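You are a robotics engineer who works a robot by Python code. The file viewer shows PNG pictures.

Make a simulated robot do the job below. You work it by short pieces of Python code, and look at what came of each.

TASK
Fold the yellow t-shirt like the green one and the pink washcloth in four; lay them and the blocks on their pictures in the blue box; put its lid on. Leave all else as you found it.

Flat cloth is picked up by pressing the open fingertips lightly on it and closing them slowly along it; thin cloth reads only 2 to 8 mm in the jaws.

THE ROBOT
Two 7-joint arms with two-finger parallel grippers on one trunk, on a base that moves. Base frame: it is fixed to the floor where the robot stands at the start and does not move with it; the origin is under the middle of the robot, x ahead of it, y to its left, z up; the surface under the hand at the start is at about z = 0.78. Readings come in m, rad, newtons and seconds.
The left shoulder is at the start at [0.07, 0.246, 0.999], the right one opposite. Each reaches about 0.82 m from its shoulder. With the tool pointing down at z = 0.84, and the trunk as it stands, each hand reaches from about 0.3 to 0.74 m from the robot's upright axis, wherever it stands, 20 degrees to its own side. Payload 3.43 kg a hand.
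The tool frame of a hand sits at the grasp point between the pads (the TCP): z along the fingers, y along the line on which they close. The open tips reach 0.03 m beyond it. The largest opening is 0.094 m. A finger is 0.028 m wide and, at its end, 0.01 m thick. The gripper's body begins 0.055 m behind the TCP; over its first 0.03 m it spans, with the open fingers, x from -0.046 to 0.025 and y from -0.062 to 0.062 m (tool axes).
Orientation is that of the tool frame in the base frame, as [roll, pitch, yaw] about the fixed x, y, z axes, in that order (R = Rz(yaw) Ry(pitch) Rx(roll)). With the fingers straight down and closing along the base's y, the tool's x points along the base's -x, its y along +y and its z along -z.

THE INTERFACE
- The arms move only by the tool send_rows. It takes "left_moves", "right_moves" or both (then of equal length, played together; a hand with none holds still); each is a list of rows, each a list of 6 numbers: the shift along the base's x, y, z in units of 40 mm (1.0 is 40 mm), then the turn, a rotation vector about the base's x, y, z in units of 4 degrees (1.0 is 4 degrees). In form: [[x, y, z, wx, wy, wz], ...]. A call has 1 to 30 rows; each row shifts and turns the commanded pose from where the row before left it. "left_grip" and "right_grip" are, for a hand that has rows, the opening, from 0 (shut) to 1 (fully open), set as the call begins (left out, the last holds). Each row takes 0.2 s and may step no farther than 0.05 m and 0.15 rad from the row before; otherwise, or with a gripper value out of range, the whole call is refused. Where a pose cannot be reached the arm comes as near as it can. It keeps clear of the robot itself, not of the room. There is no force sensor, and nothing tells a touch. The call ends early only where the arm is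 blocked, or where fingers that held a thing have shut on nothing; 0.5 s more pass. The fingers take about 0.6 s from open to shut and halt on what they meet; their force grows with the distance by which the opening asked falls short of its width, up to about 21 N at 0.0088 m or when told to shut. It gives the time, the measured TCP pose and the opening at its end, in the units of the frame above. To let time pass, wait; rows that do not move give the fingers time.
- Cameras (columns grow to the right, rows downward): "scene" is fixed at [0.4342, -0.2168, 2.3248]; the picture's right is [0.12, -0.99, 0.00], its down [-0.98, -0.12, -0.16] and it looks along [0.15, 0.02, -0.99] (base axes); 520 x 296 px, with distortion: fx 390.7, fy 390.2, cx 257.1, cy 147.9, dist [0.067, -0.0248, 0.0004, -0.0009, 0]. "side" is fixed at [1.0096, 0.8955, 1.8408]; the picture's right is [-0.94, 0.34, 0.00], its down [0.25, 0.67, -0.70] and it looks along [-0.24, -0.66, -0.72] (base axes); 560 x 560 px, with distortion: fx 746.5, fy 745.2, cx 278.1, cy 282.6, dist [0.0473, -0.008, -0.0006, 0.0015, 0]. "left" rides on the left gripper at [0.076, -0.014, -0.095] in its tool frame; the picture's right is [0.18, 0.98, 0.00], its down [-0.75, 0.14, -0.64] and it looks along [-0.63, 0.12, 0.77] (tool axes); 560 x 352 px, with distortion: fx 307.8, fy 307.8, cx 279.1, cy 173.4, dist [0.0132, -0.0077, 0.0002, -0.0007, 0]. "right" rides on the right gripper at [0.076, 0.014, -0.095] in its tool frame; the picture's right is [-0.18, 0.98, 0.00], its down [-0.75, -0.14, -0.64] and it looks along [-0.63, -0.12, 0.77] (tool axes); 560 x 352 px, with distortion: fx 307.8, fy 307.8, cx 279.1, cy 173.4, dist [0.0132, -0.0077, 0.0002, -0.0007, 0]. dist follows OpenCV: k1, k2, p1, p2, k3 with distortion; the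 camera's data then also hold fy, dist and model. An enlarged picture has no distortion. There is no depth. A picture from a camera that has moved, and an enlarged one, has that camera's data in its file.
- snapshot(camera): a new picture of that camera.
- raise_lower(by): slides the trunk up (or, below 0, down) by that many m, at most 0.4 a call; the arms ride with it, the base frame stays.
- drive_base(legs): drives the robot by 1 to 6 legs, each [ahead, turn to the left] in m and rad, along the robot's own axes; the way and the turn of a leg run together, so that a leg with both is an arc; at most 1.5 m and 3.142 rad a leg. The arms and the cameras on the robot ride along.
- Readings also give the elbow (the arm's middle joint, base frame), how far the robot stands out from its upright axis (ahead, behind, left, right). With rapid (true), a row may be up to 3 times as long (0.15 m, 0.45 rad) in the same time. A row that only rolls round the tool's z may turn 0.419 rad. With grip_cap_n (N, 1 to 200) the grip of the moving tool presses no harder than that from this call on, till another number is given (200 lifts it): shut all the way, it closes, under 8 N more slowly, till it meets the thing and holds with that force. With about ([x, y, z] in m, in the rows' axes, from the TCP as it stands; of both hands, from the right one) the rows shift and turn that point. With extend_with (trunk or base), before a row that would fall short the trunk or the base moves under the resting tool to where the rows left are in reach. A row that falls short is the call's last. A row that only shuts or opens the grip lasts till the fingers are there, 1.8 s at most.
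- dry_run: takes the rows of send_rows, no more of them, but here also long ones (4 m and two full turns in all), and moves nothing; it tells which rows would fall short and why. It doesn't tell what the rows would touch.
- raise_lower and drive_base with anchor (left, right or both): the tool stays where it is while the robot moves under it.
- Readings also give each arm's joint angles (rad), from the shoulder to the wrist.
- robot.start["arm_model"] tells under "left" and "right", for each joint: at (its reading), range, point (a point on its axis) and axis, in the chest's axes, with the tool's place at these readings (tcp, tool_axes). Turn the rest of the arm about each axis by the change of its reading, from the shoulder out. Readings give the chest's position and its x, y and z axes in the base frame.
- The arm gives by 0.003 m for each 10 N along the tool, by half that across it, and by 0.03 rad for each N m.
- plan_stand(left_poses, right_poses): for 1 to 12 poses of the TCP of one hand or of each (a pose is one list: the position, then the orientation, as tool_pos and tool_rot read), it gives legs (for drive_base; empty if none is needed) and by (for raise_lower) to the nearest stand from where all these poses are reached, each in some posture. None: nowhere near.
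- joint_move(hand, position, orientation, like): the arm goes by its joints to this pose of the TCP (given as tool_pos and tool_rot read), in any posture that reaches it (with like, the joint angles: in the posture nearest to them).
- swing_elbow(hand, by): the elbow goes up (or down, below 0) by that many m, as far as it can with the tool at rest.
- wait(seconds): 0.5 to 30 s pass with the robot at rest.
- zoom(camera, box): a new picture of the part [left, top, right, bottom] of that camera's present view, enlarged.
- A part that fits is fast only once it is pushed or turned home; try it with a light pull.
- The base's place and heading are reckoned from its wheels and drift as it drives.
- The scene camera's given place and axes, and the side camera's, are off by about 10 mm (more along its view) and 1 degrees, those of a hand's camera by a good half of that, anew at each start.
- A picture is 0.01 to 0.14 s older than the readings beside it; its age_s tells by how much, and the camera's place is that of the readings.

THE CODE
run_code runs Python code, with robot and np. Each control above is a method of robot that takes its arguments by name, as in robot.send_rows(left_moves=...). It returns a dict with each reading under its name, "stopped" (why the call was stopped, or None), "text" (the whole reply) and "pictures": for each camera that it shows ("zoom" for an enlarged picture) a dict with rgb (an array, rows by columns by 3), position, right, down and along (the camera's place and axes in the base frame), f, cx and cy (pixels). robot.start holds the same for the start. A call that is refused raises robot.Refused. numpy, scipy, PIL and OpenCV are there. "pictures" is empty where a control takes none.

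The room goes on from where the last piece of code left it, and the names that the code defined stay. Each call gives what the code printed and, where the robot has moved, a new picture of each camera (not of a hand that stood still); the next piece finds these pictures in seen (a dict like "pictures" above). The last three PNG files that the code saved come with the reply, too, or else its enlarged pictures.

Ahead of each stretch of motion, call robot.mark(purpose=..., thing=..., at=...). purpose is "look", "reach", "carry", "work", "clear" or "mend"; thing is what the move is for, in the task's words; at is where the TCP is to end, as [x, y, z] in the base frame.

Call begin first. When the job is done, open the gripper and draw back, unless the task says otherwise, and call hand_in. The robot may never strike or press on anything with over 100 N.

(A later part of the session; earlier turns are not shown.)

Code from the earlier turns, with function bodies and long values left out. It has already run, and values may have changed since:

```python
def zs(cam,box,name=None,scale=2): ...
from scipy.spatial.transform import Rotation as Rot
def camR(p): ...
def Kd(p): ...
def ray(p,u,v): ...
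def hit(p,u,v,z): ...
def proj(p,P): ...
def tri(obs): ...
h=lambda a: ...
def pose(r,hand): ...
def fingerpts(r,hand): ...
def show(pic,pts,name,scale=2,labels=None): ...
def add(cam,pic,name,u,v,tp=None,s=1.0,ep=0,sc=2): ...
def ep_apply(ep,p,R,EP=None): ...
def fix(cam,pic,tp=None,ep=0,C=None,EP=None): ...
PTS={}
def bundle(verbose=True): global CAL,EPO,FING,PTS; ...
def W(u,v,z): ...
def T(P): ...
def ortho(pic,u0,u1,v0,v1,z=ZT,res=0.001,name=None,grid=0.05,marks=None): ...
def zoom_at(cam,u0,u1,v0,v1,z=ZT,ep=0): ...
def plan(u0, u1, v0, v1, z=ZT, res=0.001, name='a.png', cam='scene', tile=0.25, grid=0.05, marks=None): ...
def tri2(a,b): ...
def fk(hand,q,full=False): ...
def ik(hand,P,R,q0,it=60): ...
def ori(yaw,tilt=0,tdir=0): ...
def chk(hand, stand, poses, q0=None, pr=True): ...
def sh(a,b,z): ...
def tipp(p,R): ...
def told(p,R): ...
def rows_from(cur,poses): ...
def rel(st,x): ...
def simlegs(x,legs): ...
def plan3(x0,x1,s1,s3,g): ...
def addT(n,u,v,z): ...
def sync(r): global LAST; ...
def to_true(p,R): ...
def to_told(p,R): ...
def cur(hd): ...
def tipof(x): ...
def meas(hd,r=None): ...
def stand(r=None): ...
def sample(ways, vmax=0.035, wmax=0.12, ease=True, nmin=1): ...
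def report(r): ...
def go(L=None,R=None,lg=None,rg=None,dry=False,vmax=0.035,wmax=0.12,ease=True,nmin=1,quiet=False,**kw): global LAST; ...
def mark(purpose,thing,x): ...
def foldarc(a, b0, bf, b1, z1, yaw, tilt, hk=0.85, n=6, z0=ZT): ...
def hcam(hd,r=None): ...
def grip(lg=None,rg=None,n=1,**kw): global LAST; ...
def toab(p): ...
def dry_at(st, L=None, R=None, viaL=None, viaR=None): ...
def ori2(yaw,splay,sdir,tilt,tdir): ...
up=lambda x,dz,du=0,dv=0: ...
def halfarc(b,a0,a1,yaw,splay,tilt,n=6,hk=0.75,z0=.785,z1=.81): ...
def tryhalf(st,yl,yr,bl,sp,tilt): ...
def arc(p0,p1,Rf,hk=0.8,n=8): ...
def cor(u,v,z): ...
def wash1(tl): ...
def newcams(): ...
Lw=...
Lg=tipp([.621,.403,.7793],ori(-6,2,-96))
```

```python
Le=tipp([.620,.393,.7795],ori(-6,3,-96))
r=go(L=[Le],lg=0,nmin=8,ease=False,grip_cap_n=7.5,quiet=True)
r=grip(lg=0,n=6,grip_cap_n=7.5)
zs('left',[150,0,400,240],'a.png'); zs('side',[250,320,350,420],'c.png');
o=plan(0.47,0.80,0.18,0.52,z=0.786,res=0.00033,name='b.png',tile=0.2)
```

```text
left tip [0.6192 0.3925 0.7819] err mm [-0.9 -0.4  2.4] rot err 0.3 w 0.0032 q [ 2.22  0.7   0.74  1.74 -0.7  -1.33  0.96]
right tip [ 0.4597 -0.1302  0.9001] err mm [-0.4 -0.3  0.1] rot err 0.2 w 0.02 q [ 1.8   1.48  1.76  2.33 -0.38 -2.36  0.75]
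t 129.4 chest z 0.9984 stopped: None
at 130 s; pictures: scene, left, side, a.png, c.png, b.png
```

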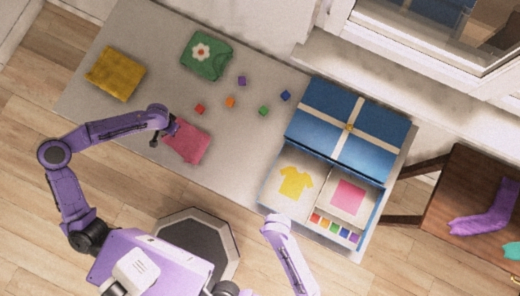

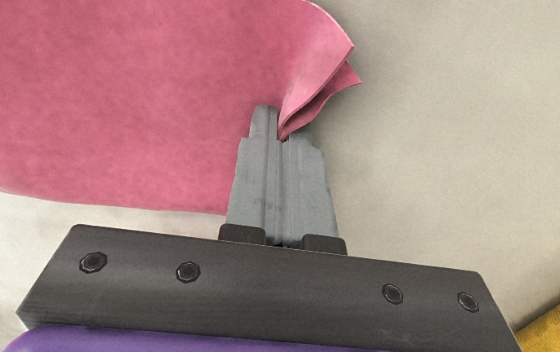

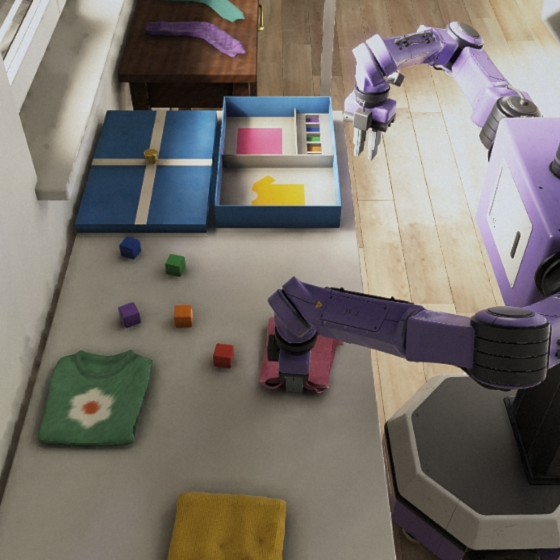

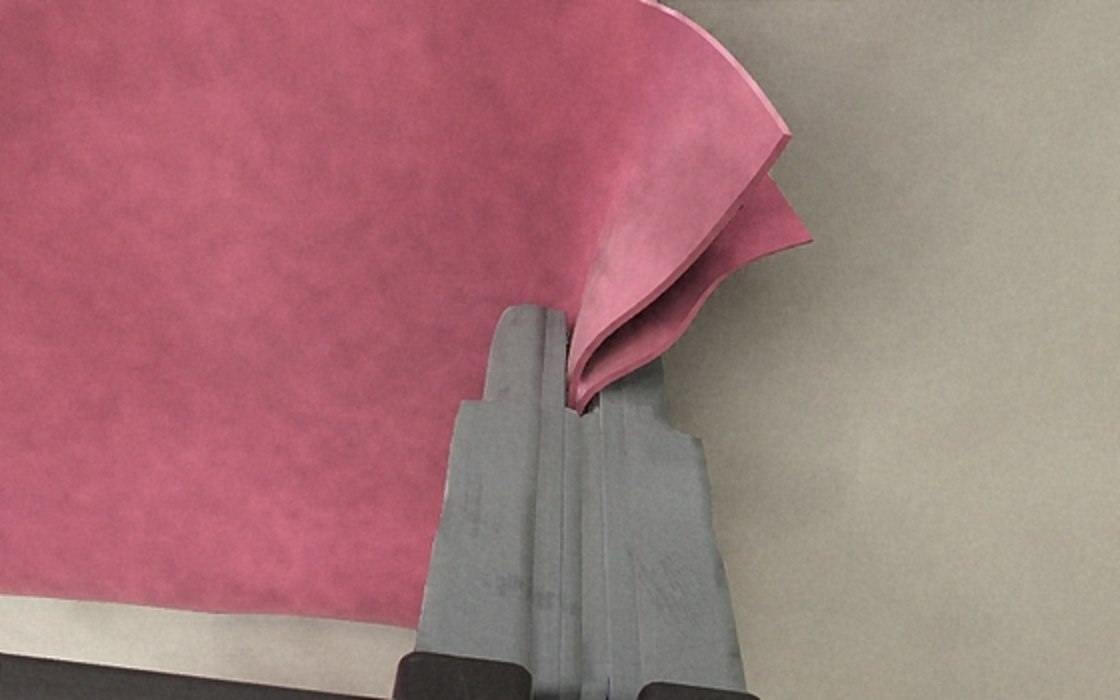

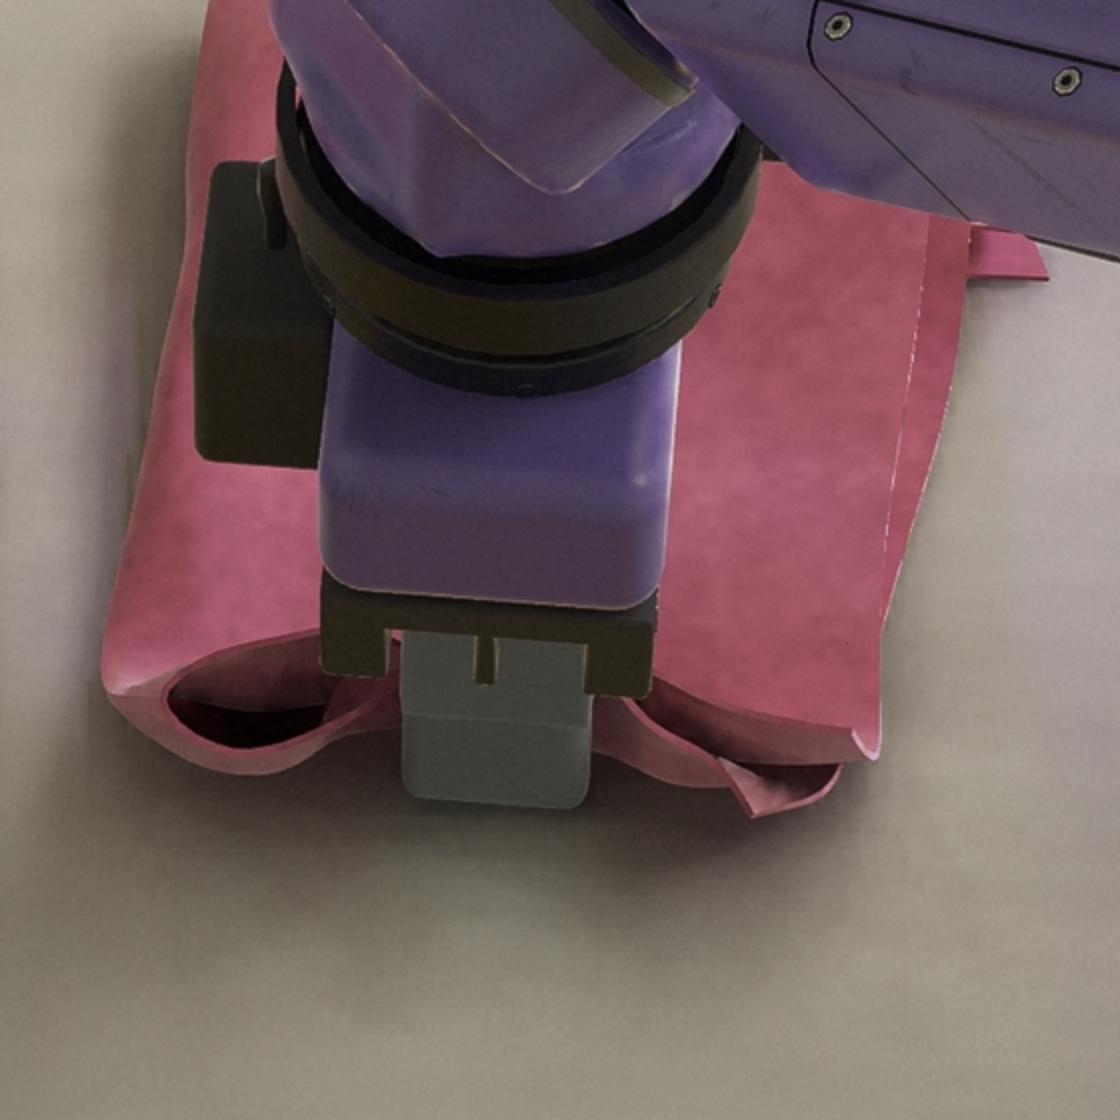

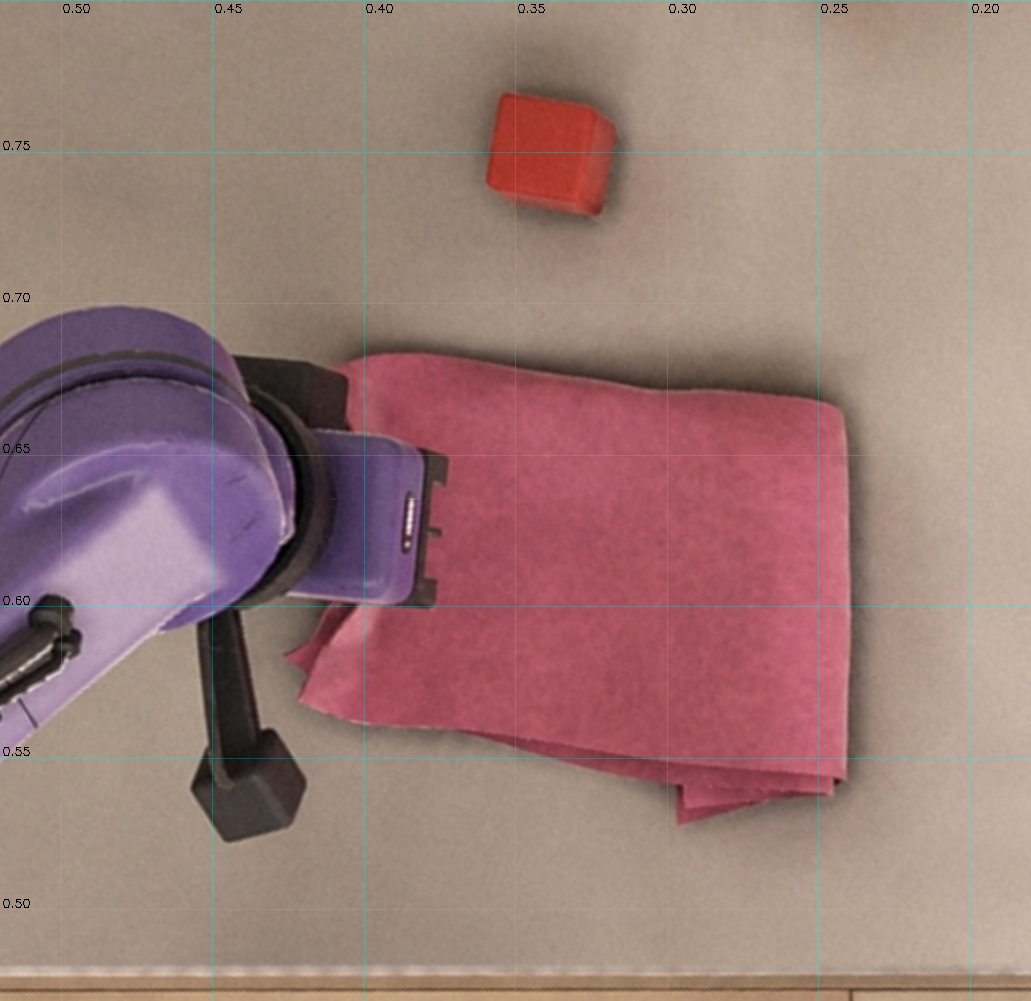

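```python
Lw=[tipp([.616,.378,.83],ori(-6,3,-96)),tipp([.608,.33,.885],ori(-5)),tipp([.599,.255,.917],ori(-3)),tipp([.592,.19,.895],ori(-2)),tipp([.589,.142,.86],ori(-1.5))]
mark('mend','pink washcloth',Lw[-1])
r=go(L=Lw,vmax=0.02,grip_cap_n=12)
o=plan(0.47,0.72,0.08,0.36,z=0.783,res=0.0003,name='a.png',tile=0.2,cam='side')
zs('left',[100,0,560,290],'c.png');
```

```text
left tip [0.5882 0.1413 0.8599] err mm [-0.7 -0.7 -0.1] rot err 0.3 w 0.003 q [ 2.29  0.03  0.95  1.47 -0.31 -1.44  1.39]
right tip [ 0.4602 -0.13    0.9   ] err mm [ 0.1  0.  -0. ] rot err 0.2 w 0.02 q [ 1.8   1.48  1.76  2.32 -0.38 -2.36  0.75]
t 133.8 chest z 0.9983 stopped: None
at 134 s; pictures: scene, left, side, a.png, c.png
```

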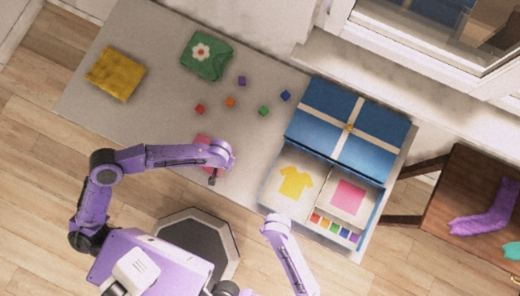

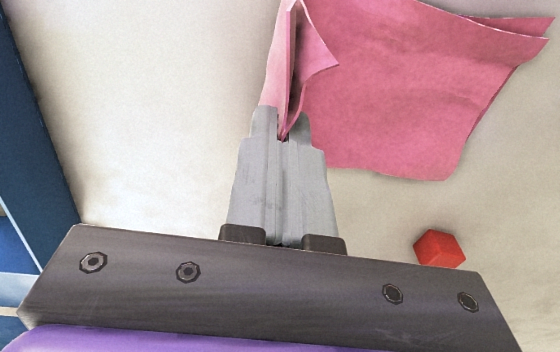

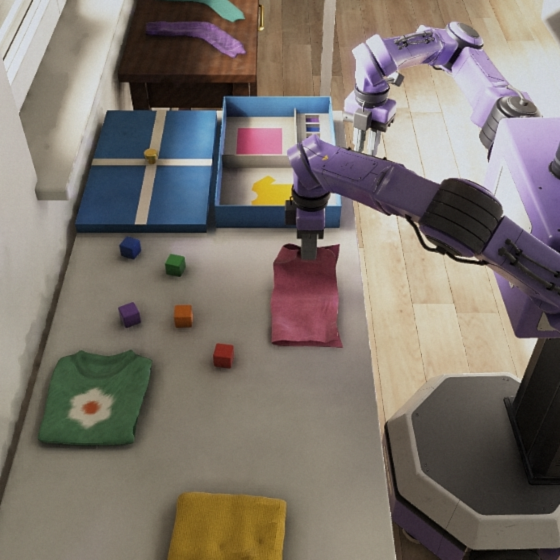

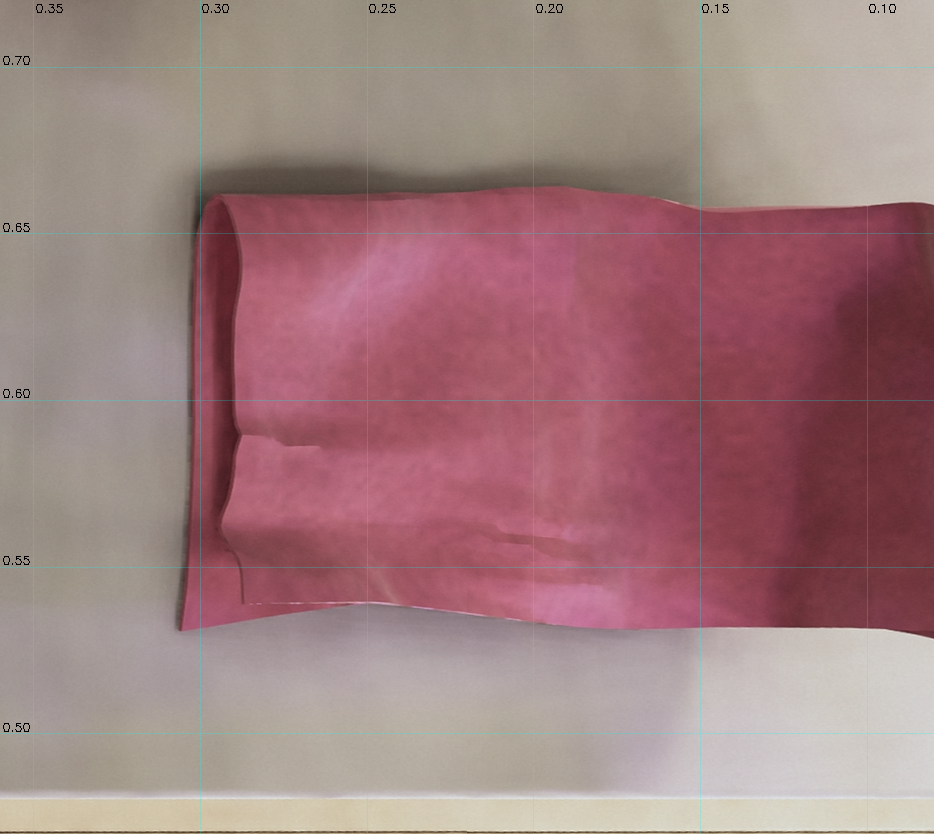

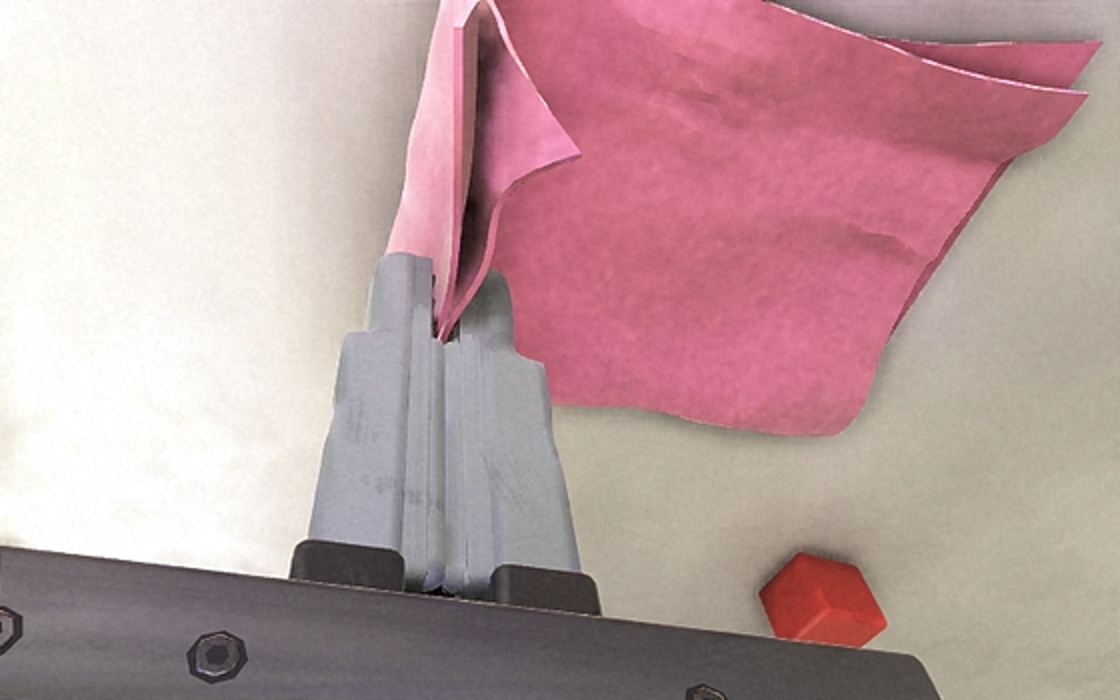

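```python
f42=lambda t:ori(-1,t,-91)
Lw=[tipp([.591,.185,.868],f42(10)),tipp([.593,.225,.858],f42(22)),tipp([.595,.256,.834],f42(33)),tipp([.596,.268,.803],f42(42))]
mark('work','pink washcloth',Lw[-1])
r=go(L=Lw,vmax=0.018)
o=plan(0.47,0.72,0.08,0.36,z=0.786,res=0.0003,name='a.png',tile=0.2)
zs('left',[100,0,450,220],'c.png');
```

```text
left tip [0.5956 0.2673 0.8029] err mm [-0.4 -0.8  0. ] rot err 0.2 w 0.003 q [ 1.99  0.89  0.98  1.83 -0.43 -0.96  0.67]
right tip [ 0.4602 -0.1299  0.9   ] err mm [ 0.1  0.1 -0. ] rot err 0.2 w 0.02 q [ 1.8   1.48  1.76  2.32 -0.38 -2.36  0.75]
t 136.8 chest z 0.998 stopped: None
at 138 s; pictures: scene, left, side, a.png, c.png
```

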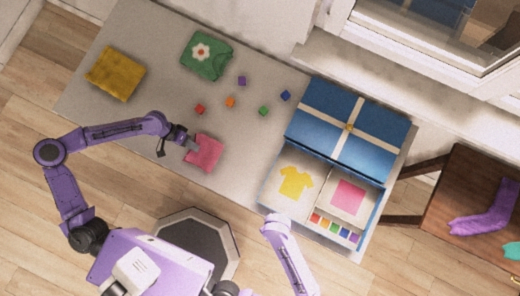

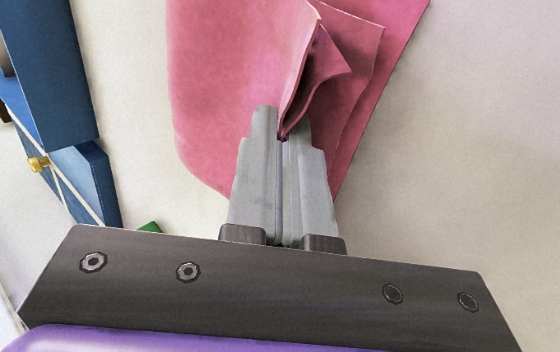

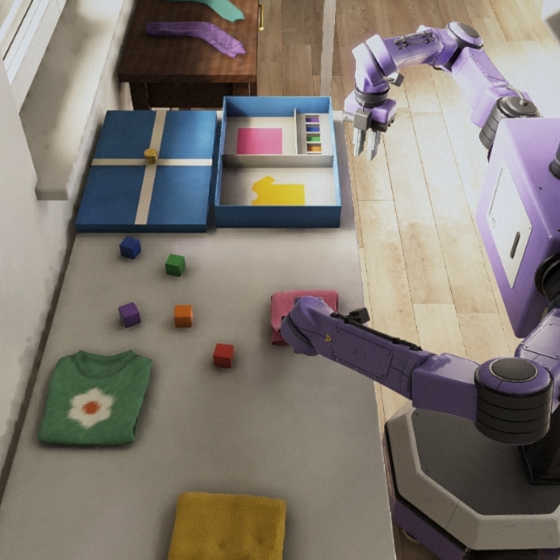

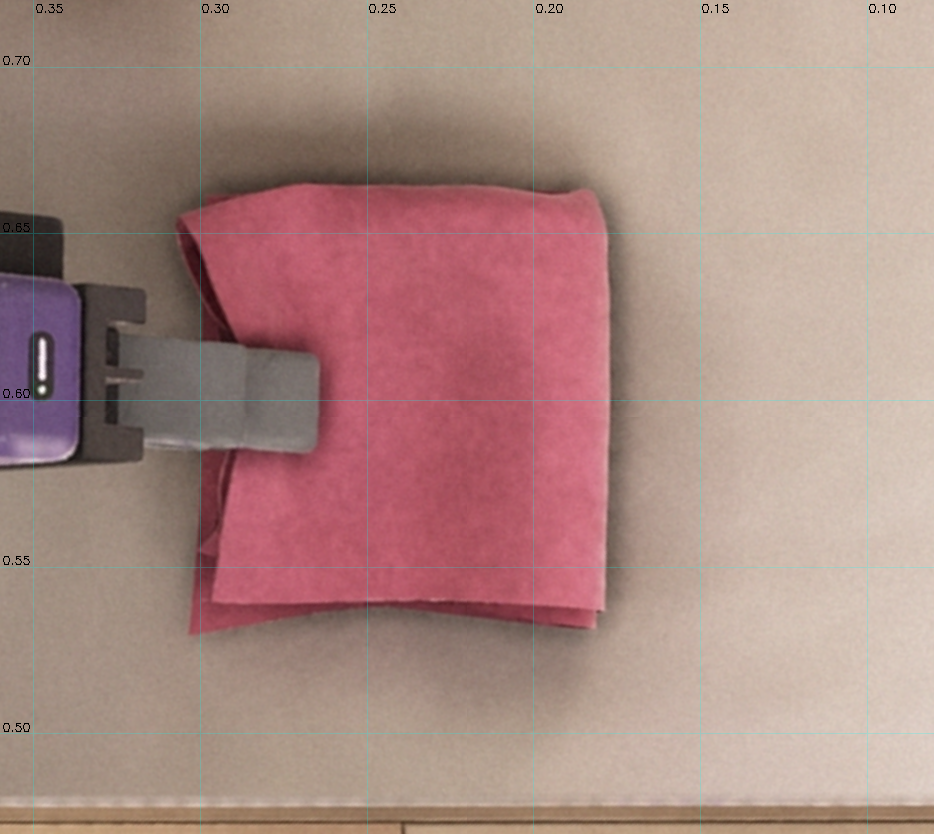

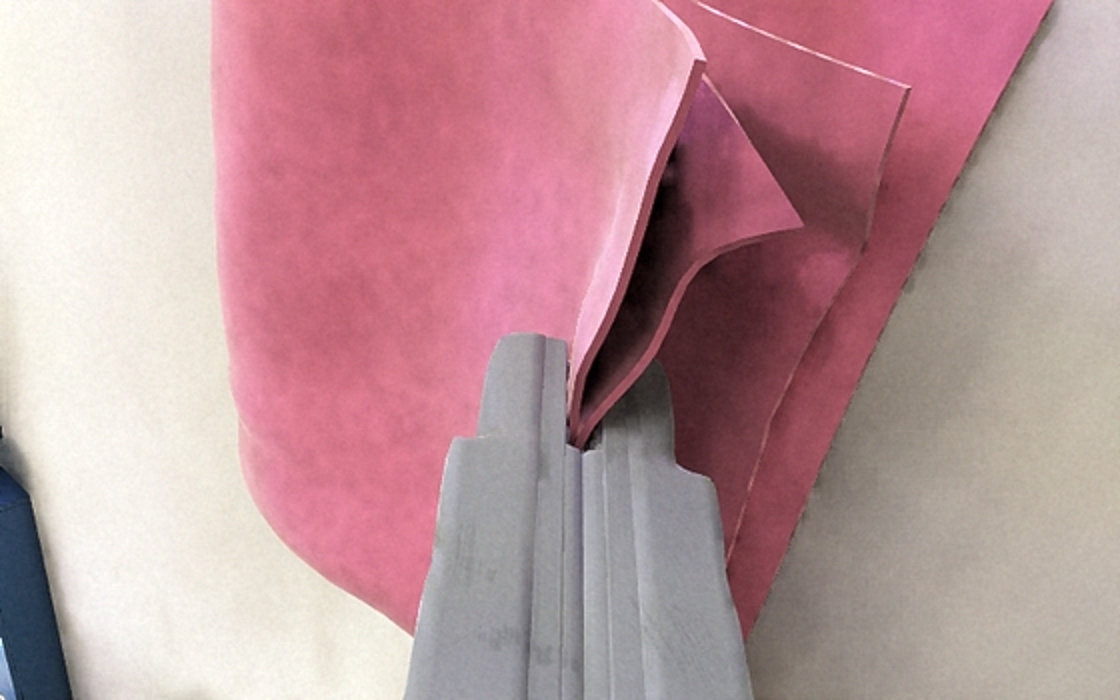

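```python
r=go(L=[tipp([.596,.273,.804],f42(42))],quiet=True)
Lw=[tipp([.596,.285,.809],f42(42)),tipp([.597,.312,.825],f42(38))]
mark('clear','pink washcloth',Lw[-1])
r=go(L=Lw,lg=0.024,vmax=0.012,grip_cap_n=200)
o=plan(0.47,0.72,0.08,0.36,z=0.786,res=0.0003,name='a.png',tile=0.2)
zs('left',[50,0,400,220],'c.png');
```

```text
left tip [0.5965 0.312  0.8248] err mm [-0.5 -0.1 -0.1] rot err 0.2 w 0.024 q [ 2.07  0.97  0.96  1.83 -0.44 -1.12  0.74]
right tip [ 0.4602 -0.1299  0.9   ] err mm [ 0.1  0.1 -0. ] rot err 0.2 w 0.02 q [ 1.8   1.48  1.76  2.33 -0.38 -2.36  0.75]
t 142.8 chest z 0.9987 stopped: None
at 143 s; pictures: scene, left, side, a.png, c.png
```

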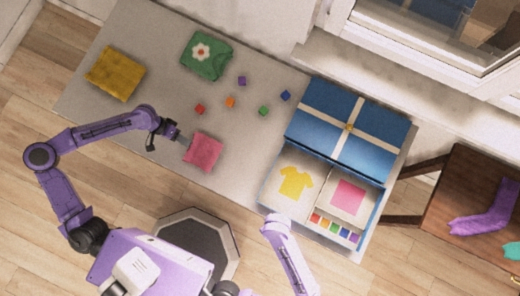

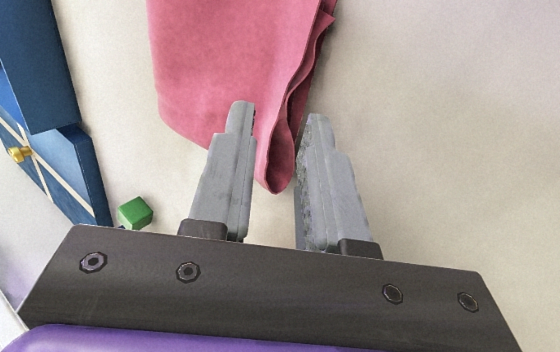

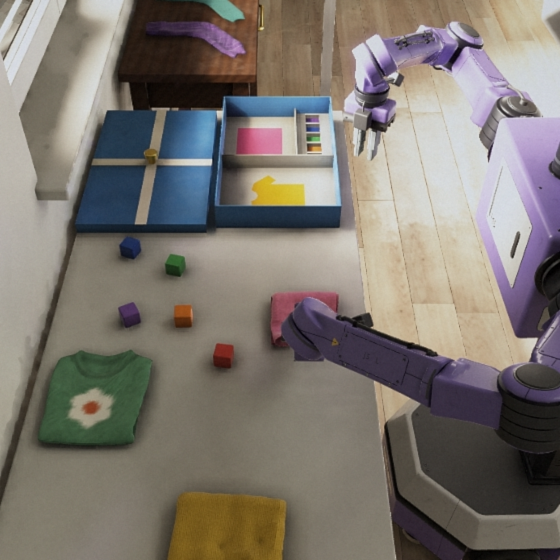

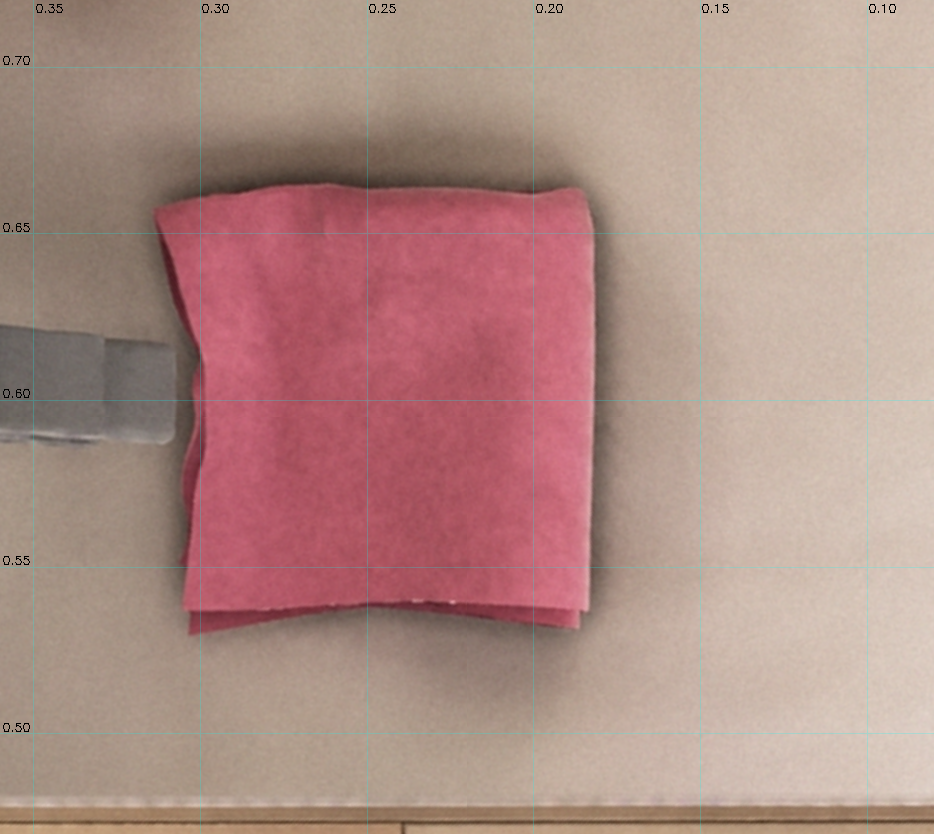

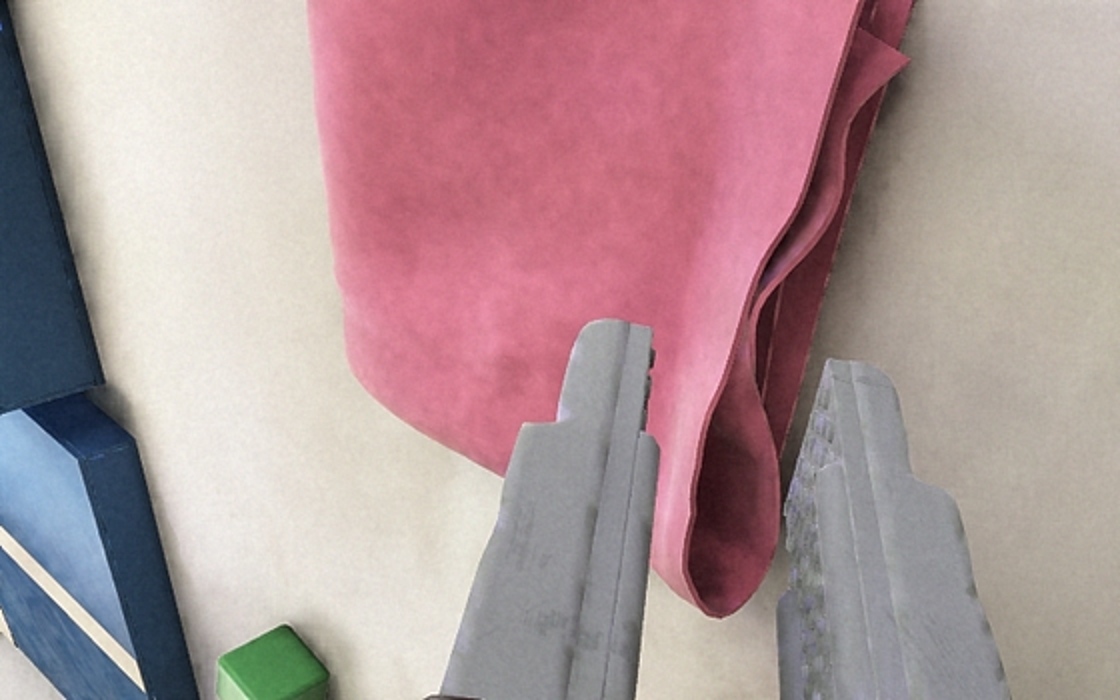

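```python
Lg=tipp([.7185,.632,.83],ori(-184,7,86)); Rg=tipp([.599,.197,.825],ori(-1,3,89))
Lw=[tipp([.62,.39,.865],ori(-25,15,-91)),tipp([.70,.58,.87],ori(-150)),Lg]
Rw=[tipp([.48,-.07,.90],ori(50)),tipp([.58,.15,.875],ori(12)),Rg]
go(L=Lw,R=Rw,dry=True,vmax=0.035,wmax=0.14)
mark('reach','yellow t-shirt',Lg)
r=go(L=Lw,R=Rw,lg=0.046,rg=0.038,vmax=0.035,wmax=0.145)
pL=hcam('left'); pR=hcam('right')
ortho(pL,0.60,0.84,0.56,0.80,z=0.788,res=0.0003,name='a.png',grid=0.02); ortho(pR,0.50,0.70,0.12,0.32,z=0.787,res=0.00025,name='b.png',grid=0.02);
```

```text
26 rows: every row is in reach
left tip [0.7175 0.6318 0.8299] err mm [-0.8 -0.2 -0.1] rot err 0.3 w 0.0462 q [ 1.73  0.83  1.44  0.96 -0.94 -1.99 -2.46]
right tip [0.5995 0.1974 0.825 ] err mm [0.5 0.6 0. ] rot err 0.5 w 0.0378 q [ 1.7   0.27  1.54  1.5  -0.84 -1.87  1.86]
t 148.4 chest z 0.9992 stopped: None
at 148 s; pictures: scene, right, left, side, a.png, b.png
```

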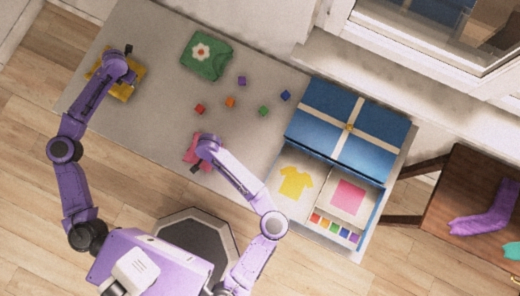

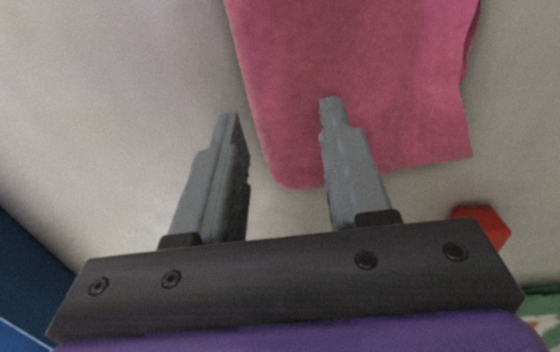

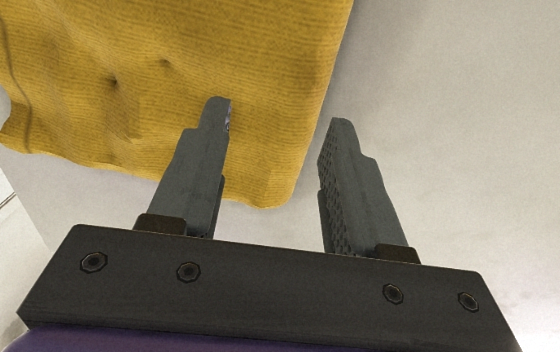

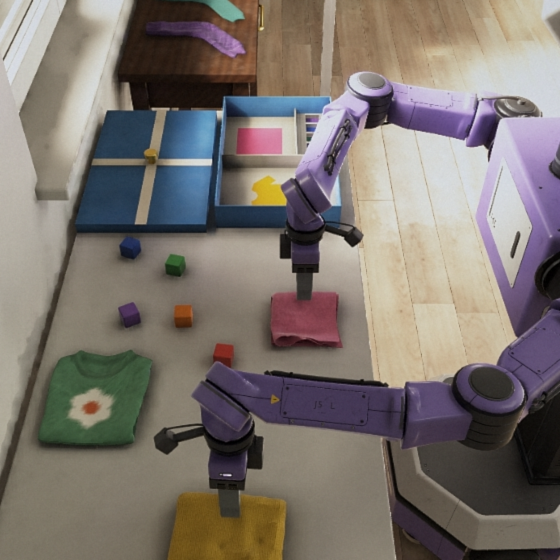

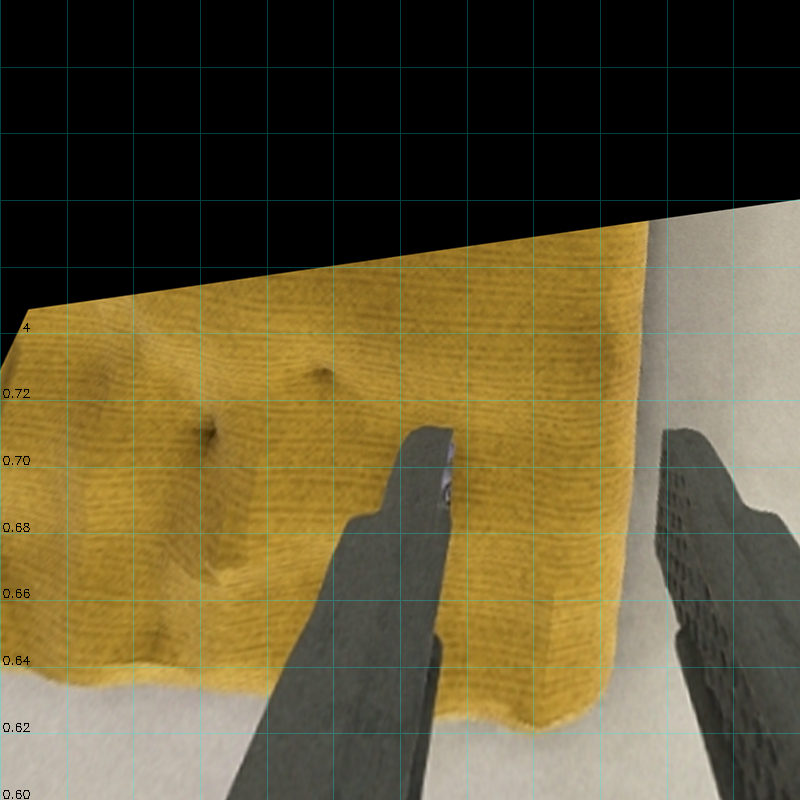

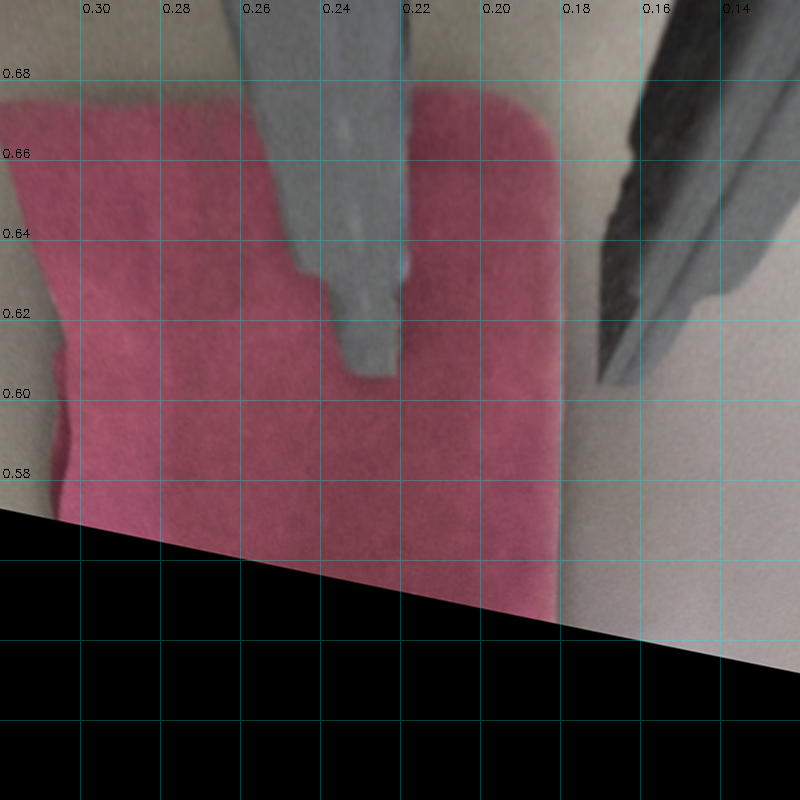

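```python
Lg=tipp([.7195,.6275,.7828],ori(-184,7,86)); Rg=tipp([.599,.1945,.7818],ori(-1,3,89))
mark('reach','yellow t-shirt',Lg)
r=go(L=[up(Lg,.025),Lg],R=[up(Rg,.022),Rg],vmax=0.012)
```

```text
left tip [0.7188 0.6275 0.7856] err mm [-0.6 -0.1  2.8] rot err 0.3 w 0.0462 q [ 1.64  0.83  1.47  0.98 -1.02 -1.89 -2.48]
right tip [0.5991 0.1947 0.7835] err mm [0.  0.3 1.7] rot err 0.2 w 0.0378 q [ 1.63  0.28  1.51  1.52 -0.94 -1.79  1.84]
t 150.0 chest z 0.9986 stopped: None
at 150 s; pictures: scene, right, left, side
```

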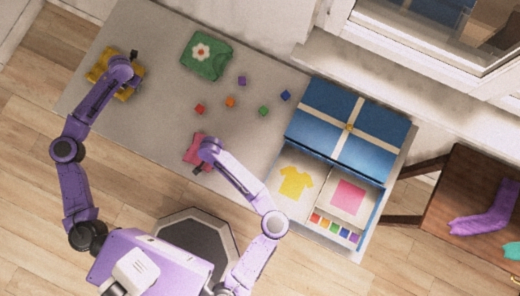

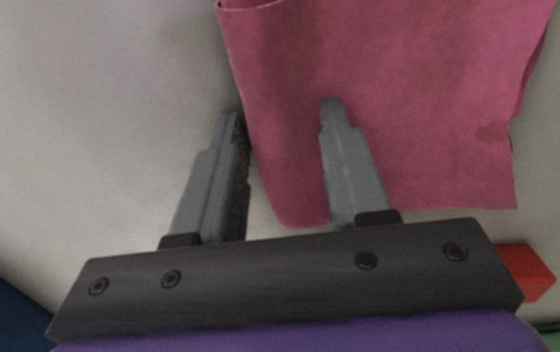

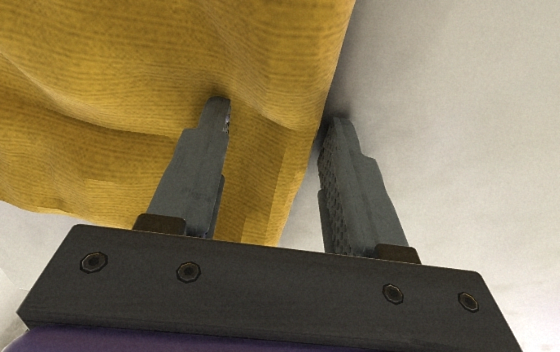

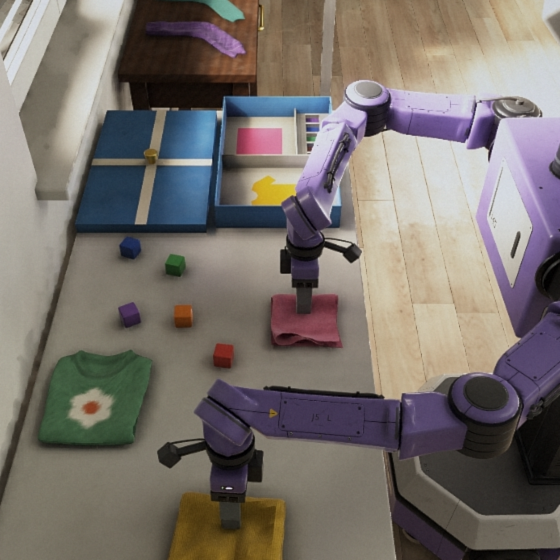

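```python
Le=tipp([.7207,.6445,.7835],ori(-184,7,86)); Re=tipp([.5993,.2095,.782],ori(-1,3,89))
r=go(L=[Le],R=[Re],lg=0,rg=0,nmin=17,ease=False,grip_cap_n=7.5)
zs('left',[150,0,400,240],'a.png'); zs('right',[150,0,400,240],'b.png'); zs('side',[160,460,300,560],'c.png');
```

```text
left tip [0.7206 0.6413 0.7875] err mm [-0.2 -3.1  4. ] rot err 0.3 w 0.0116 q [ 1.64  0.82  1.46  0.92 -1.02 -1.88 -2.55]
right tip [0.5995 0.2075 0.7846] err mm [ 0.1 -2.1  2.6] rot err 0.3 w 0.0065 q [ 1.62  0.24  1.52  1.48 -0.94 -1.79  1.85]
t 157.1 chest z 0.9986 stopped: None
at 157 s; pictures: scene, right, left, side, a.png, b.png, c.png
```

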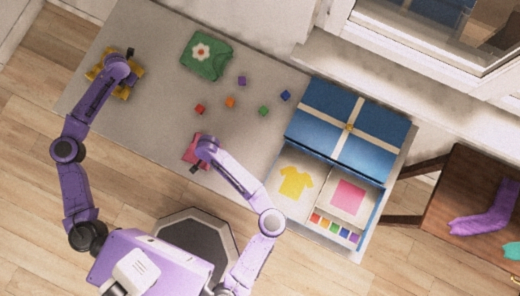

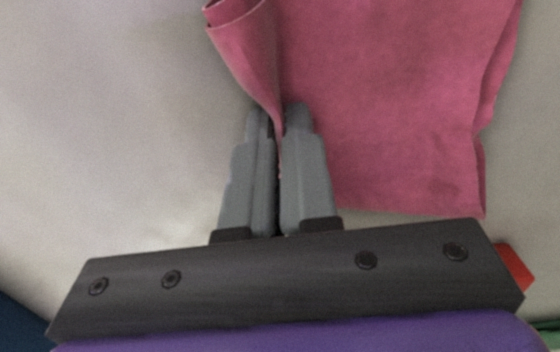

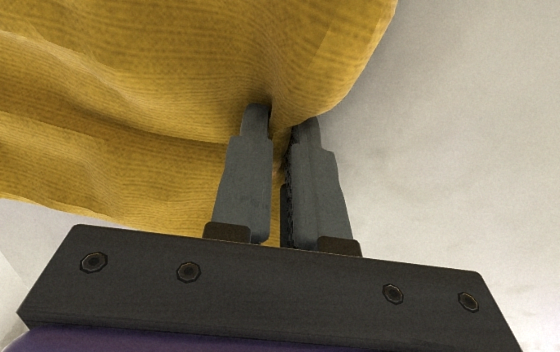

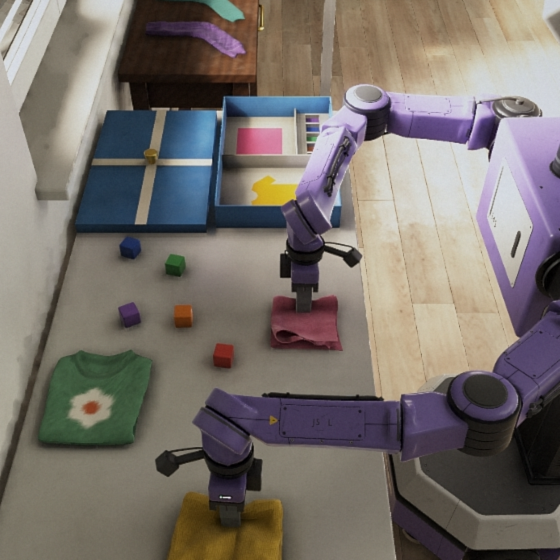

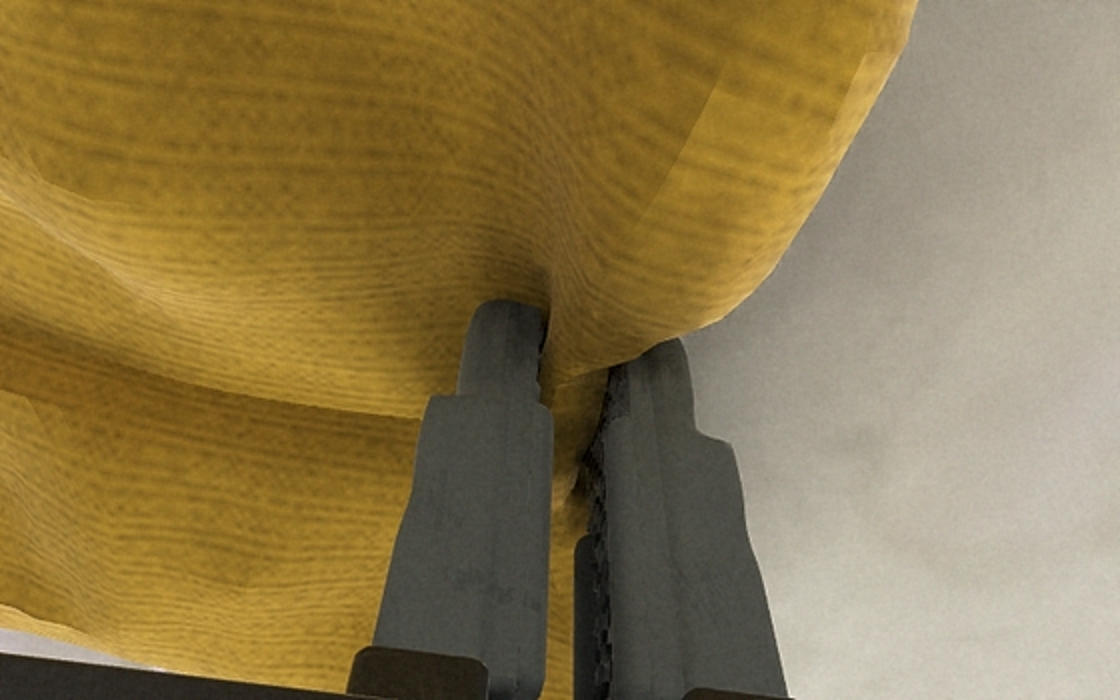

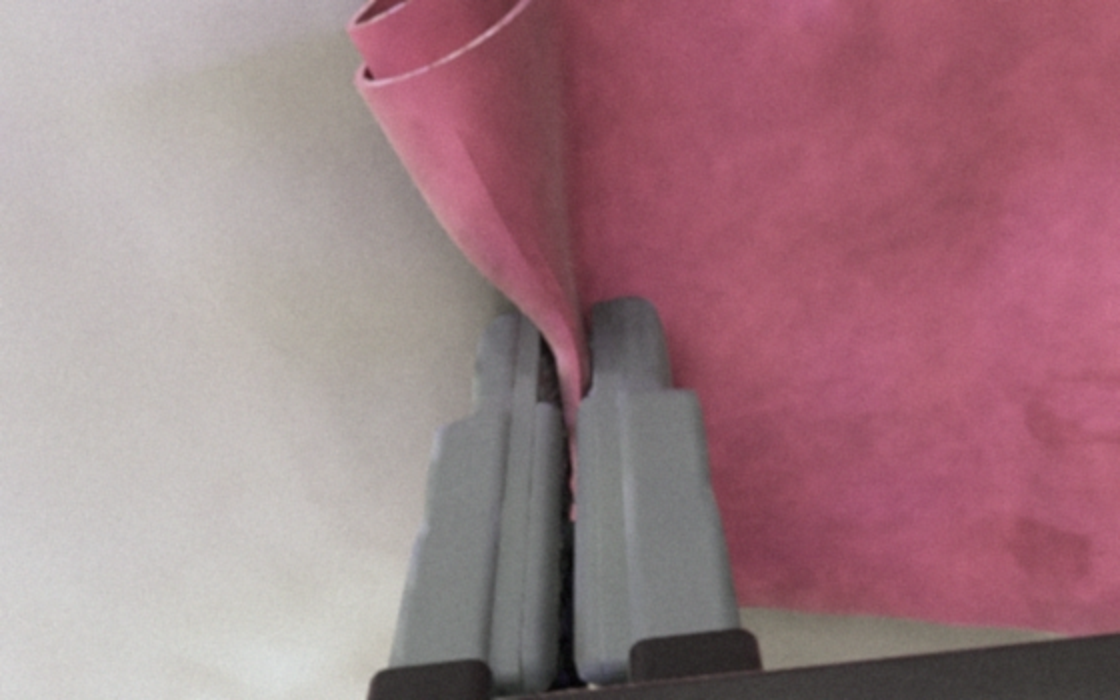

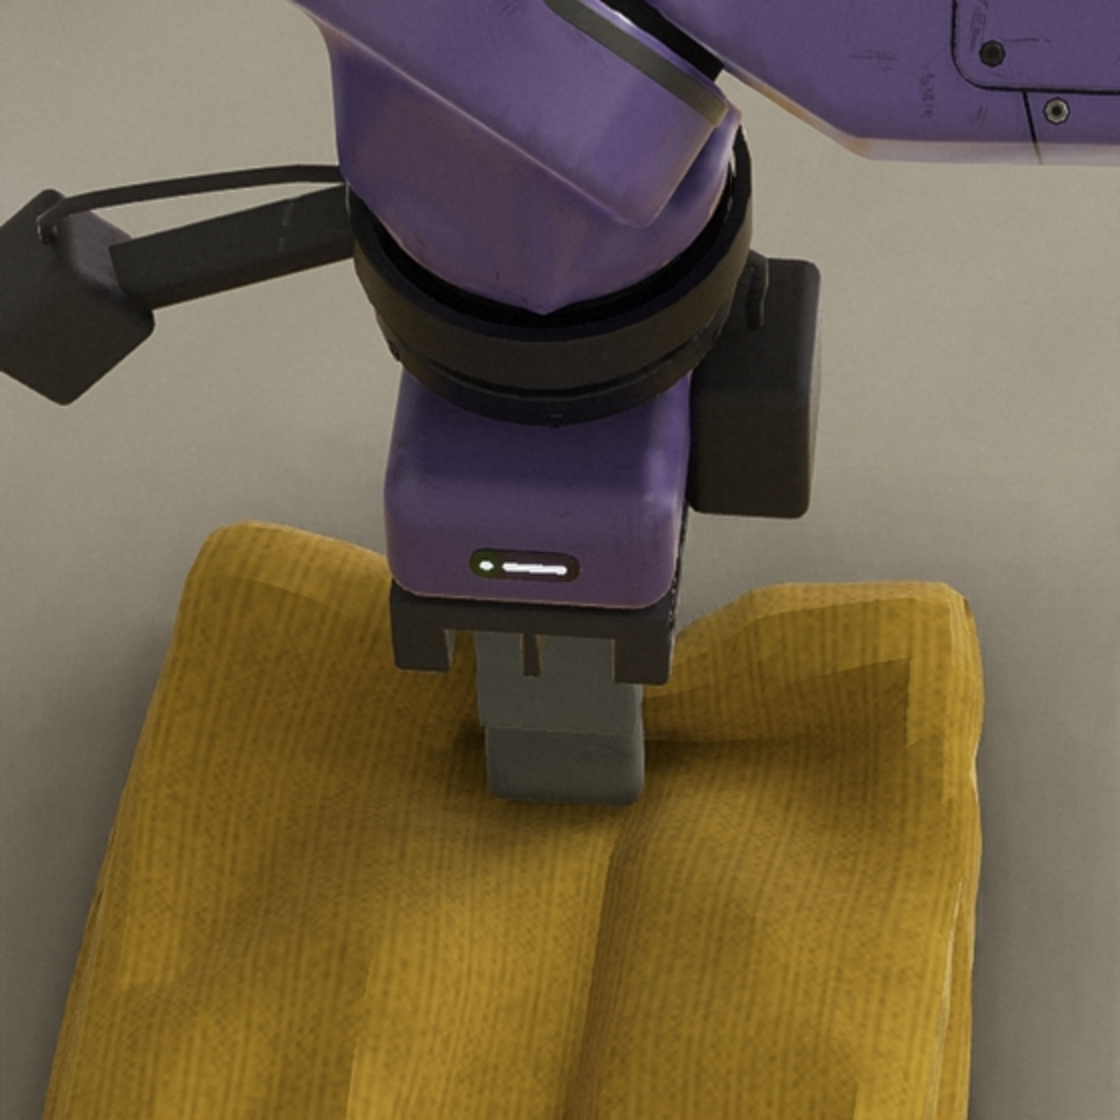

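```python
Lup=[tipp([.715,.645,.84],ori(-184,4,86)),tipp([.69,.61,.94],ori(-180)),tipp([.66,.54,1.02],ori(-150)),tipp([.60,.40,1.035],ori(-58))]
Rup=[tipp([.60,.22,.83],ori(-1,2,89)),tipp([.605,.23,.89],ori(0)),tipp([.62,.19,.95],ori(8)),tipp([.65,.08,.97],ori(32))]
go(L=Lup,R=Rup,dry=True)
BL={'red':(PTS['redT'],-8),'orange':(PTS['orangeT'],2),'green':(PTS['greenT'],-15),'blue':(PTS['blueT'],-22),'purple':(PTS['purpleT'],28)}
def tryC(C):
    s0=stand(); A=Rot.from_euler('z',C[2]-s0[2],degrees=True).as_matrix()
    g=lambda x:(A@(x[0]-np.array([s0[0],s0[1],0]))+np.array([C[0],C[1],0]),A@x[1])
    L=[g(Lup[2]),g(Lup[3]),tipp([.755,-.137,.97],ori(-90)),tipp([.66,-.137,.89],ori(-90,15,0)),tipp([.585,-.137,.80],ori(-90,20,0)),tipp([.57,-.137,.87],ori(-90,10,0)),tipp([.70,.2,.9],ori(-90))]
    R=[g(Rup[2]),g(Rup[3])]+[g(Rup[3])]*5
    L+=[L[-1]]*4; R+=[tipp([.693,-.275,.97],ori(0)),tipp([.693,-.275,.89],ori(0)),tipp([.693,-.385,.80],ori(0,25,90)),tipp([.45,-.6,.95],ori(0))]
    dry_at(C,L,R)
    for n,tv in zip(['red','blue','purple'],[-.268,-.392,-.433]):
        p=T(BL[n][0]); L=[tipp([.66,.54,.9],ori(-150)),tipp([.7,.2,.9],ori(-90)),tipp([p[0],p[1],.79],ori(-90+BL[n][1])),tipp([p[0],p[1],.87],ori(-90)),tipp([.561,tv,.88],ori(-90)),tipp([.561,tv,.795],ori(-90))]
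        print(n,end=' '); dry_at(C,L[1:],[tipp([.30,-.62,.95],ori(0))]*5)
for C in[(0.186,-0.068,-30,.9987),(0.186,-0.068,-30,1.08)]: tryC(C)
```

```text
24 rows: every row is in reach
[  0.186  -0.068 -30.      0.999] every row is in reach
red [  0.186  -0.068 -30.      0.999] every row is in reach
blue [  0.186  -0.068 -30.      0.999] every row is in reach
purple [  0.186  -0.068 -30.      0.999] every row is in reach
[  0.186  -0.068 -30.      1.08 ] every row is in reach
red [  0.186  -0.068 -30.      1.08 ] every row is in reach
blue [  0.186  -0.068 -30.      1.08 ] every row is in reach
purple [  0.186  -0.068 -30.      1.08 ] every row is in reach
at 157 s; pictures: scene, side
```

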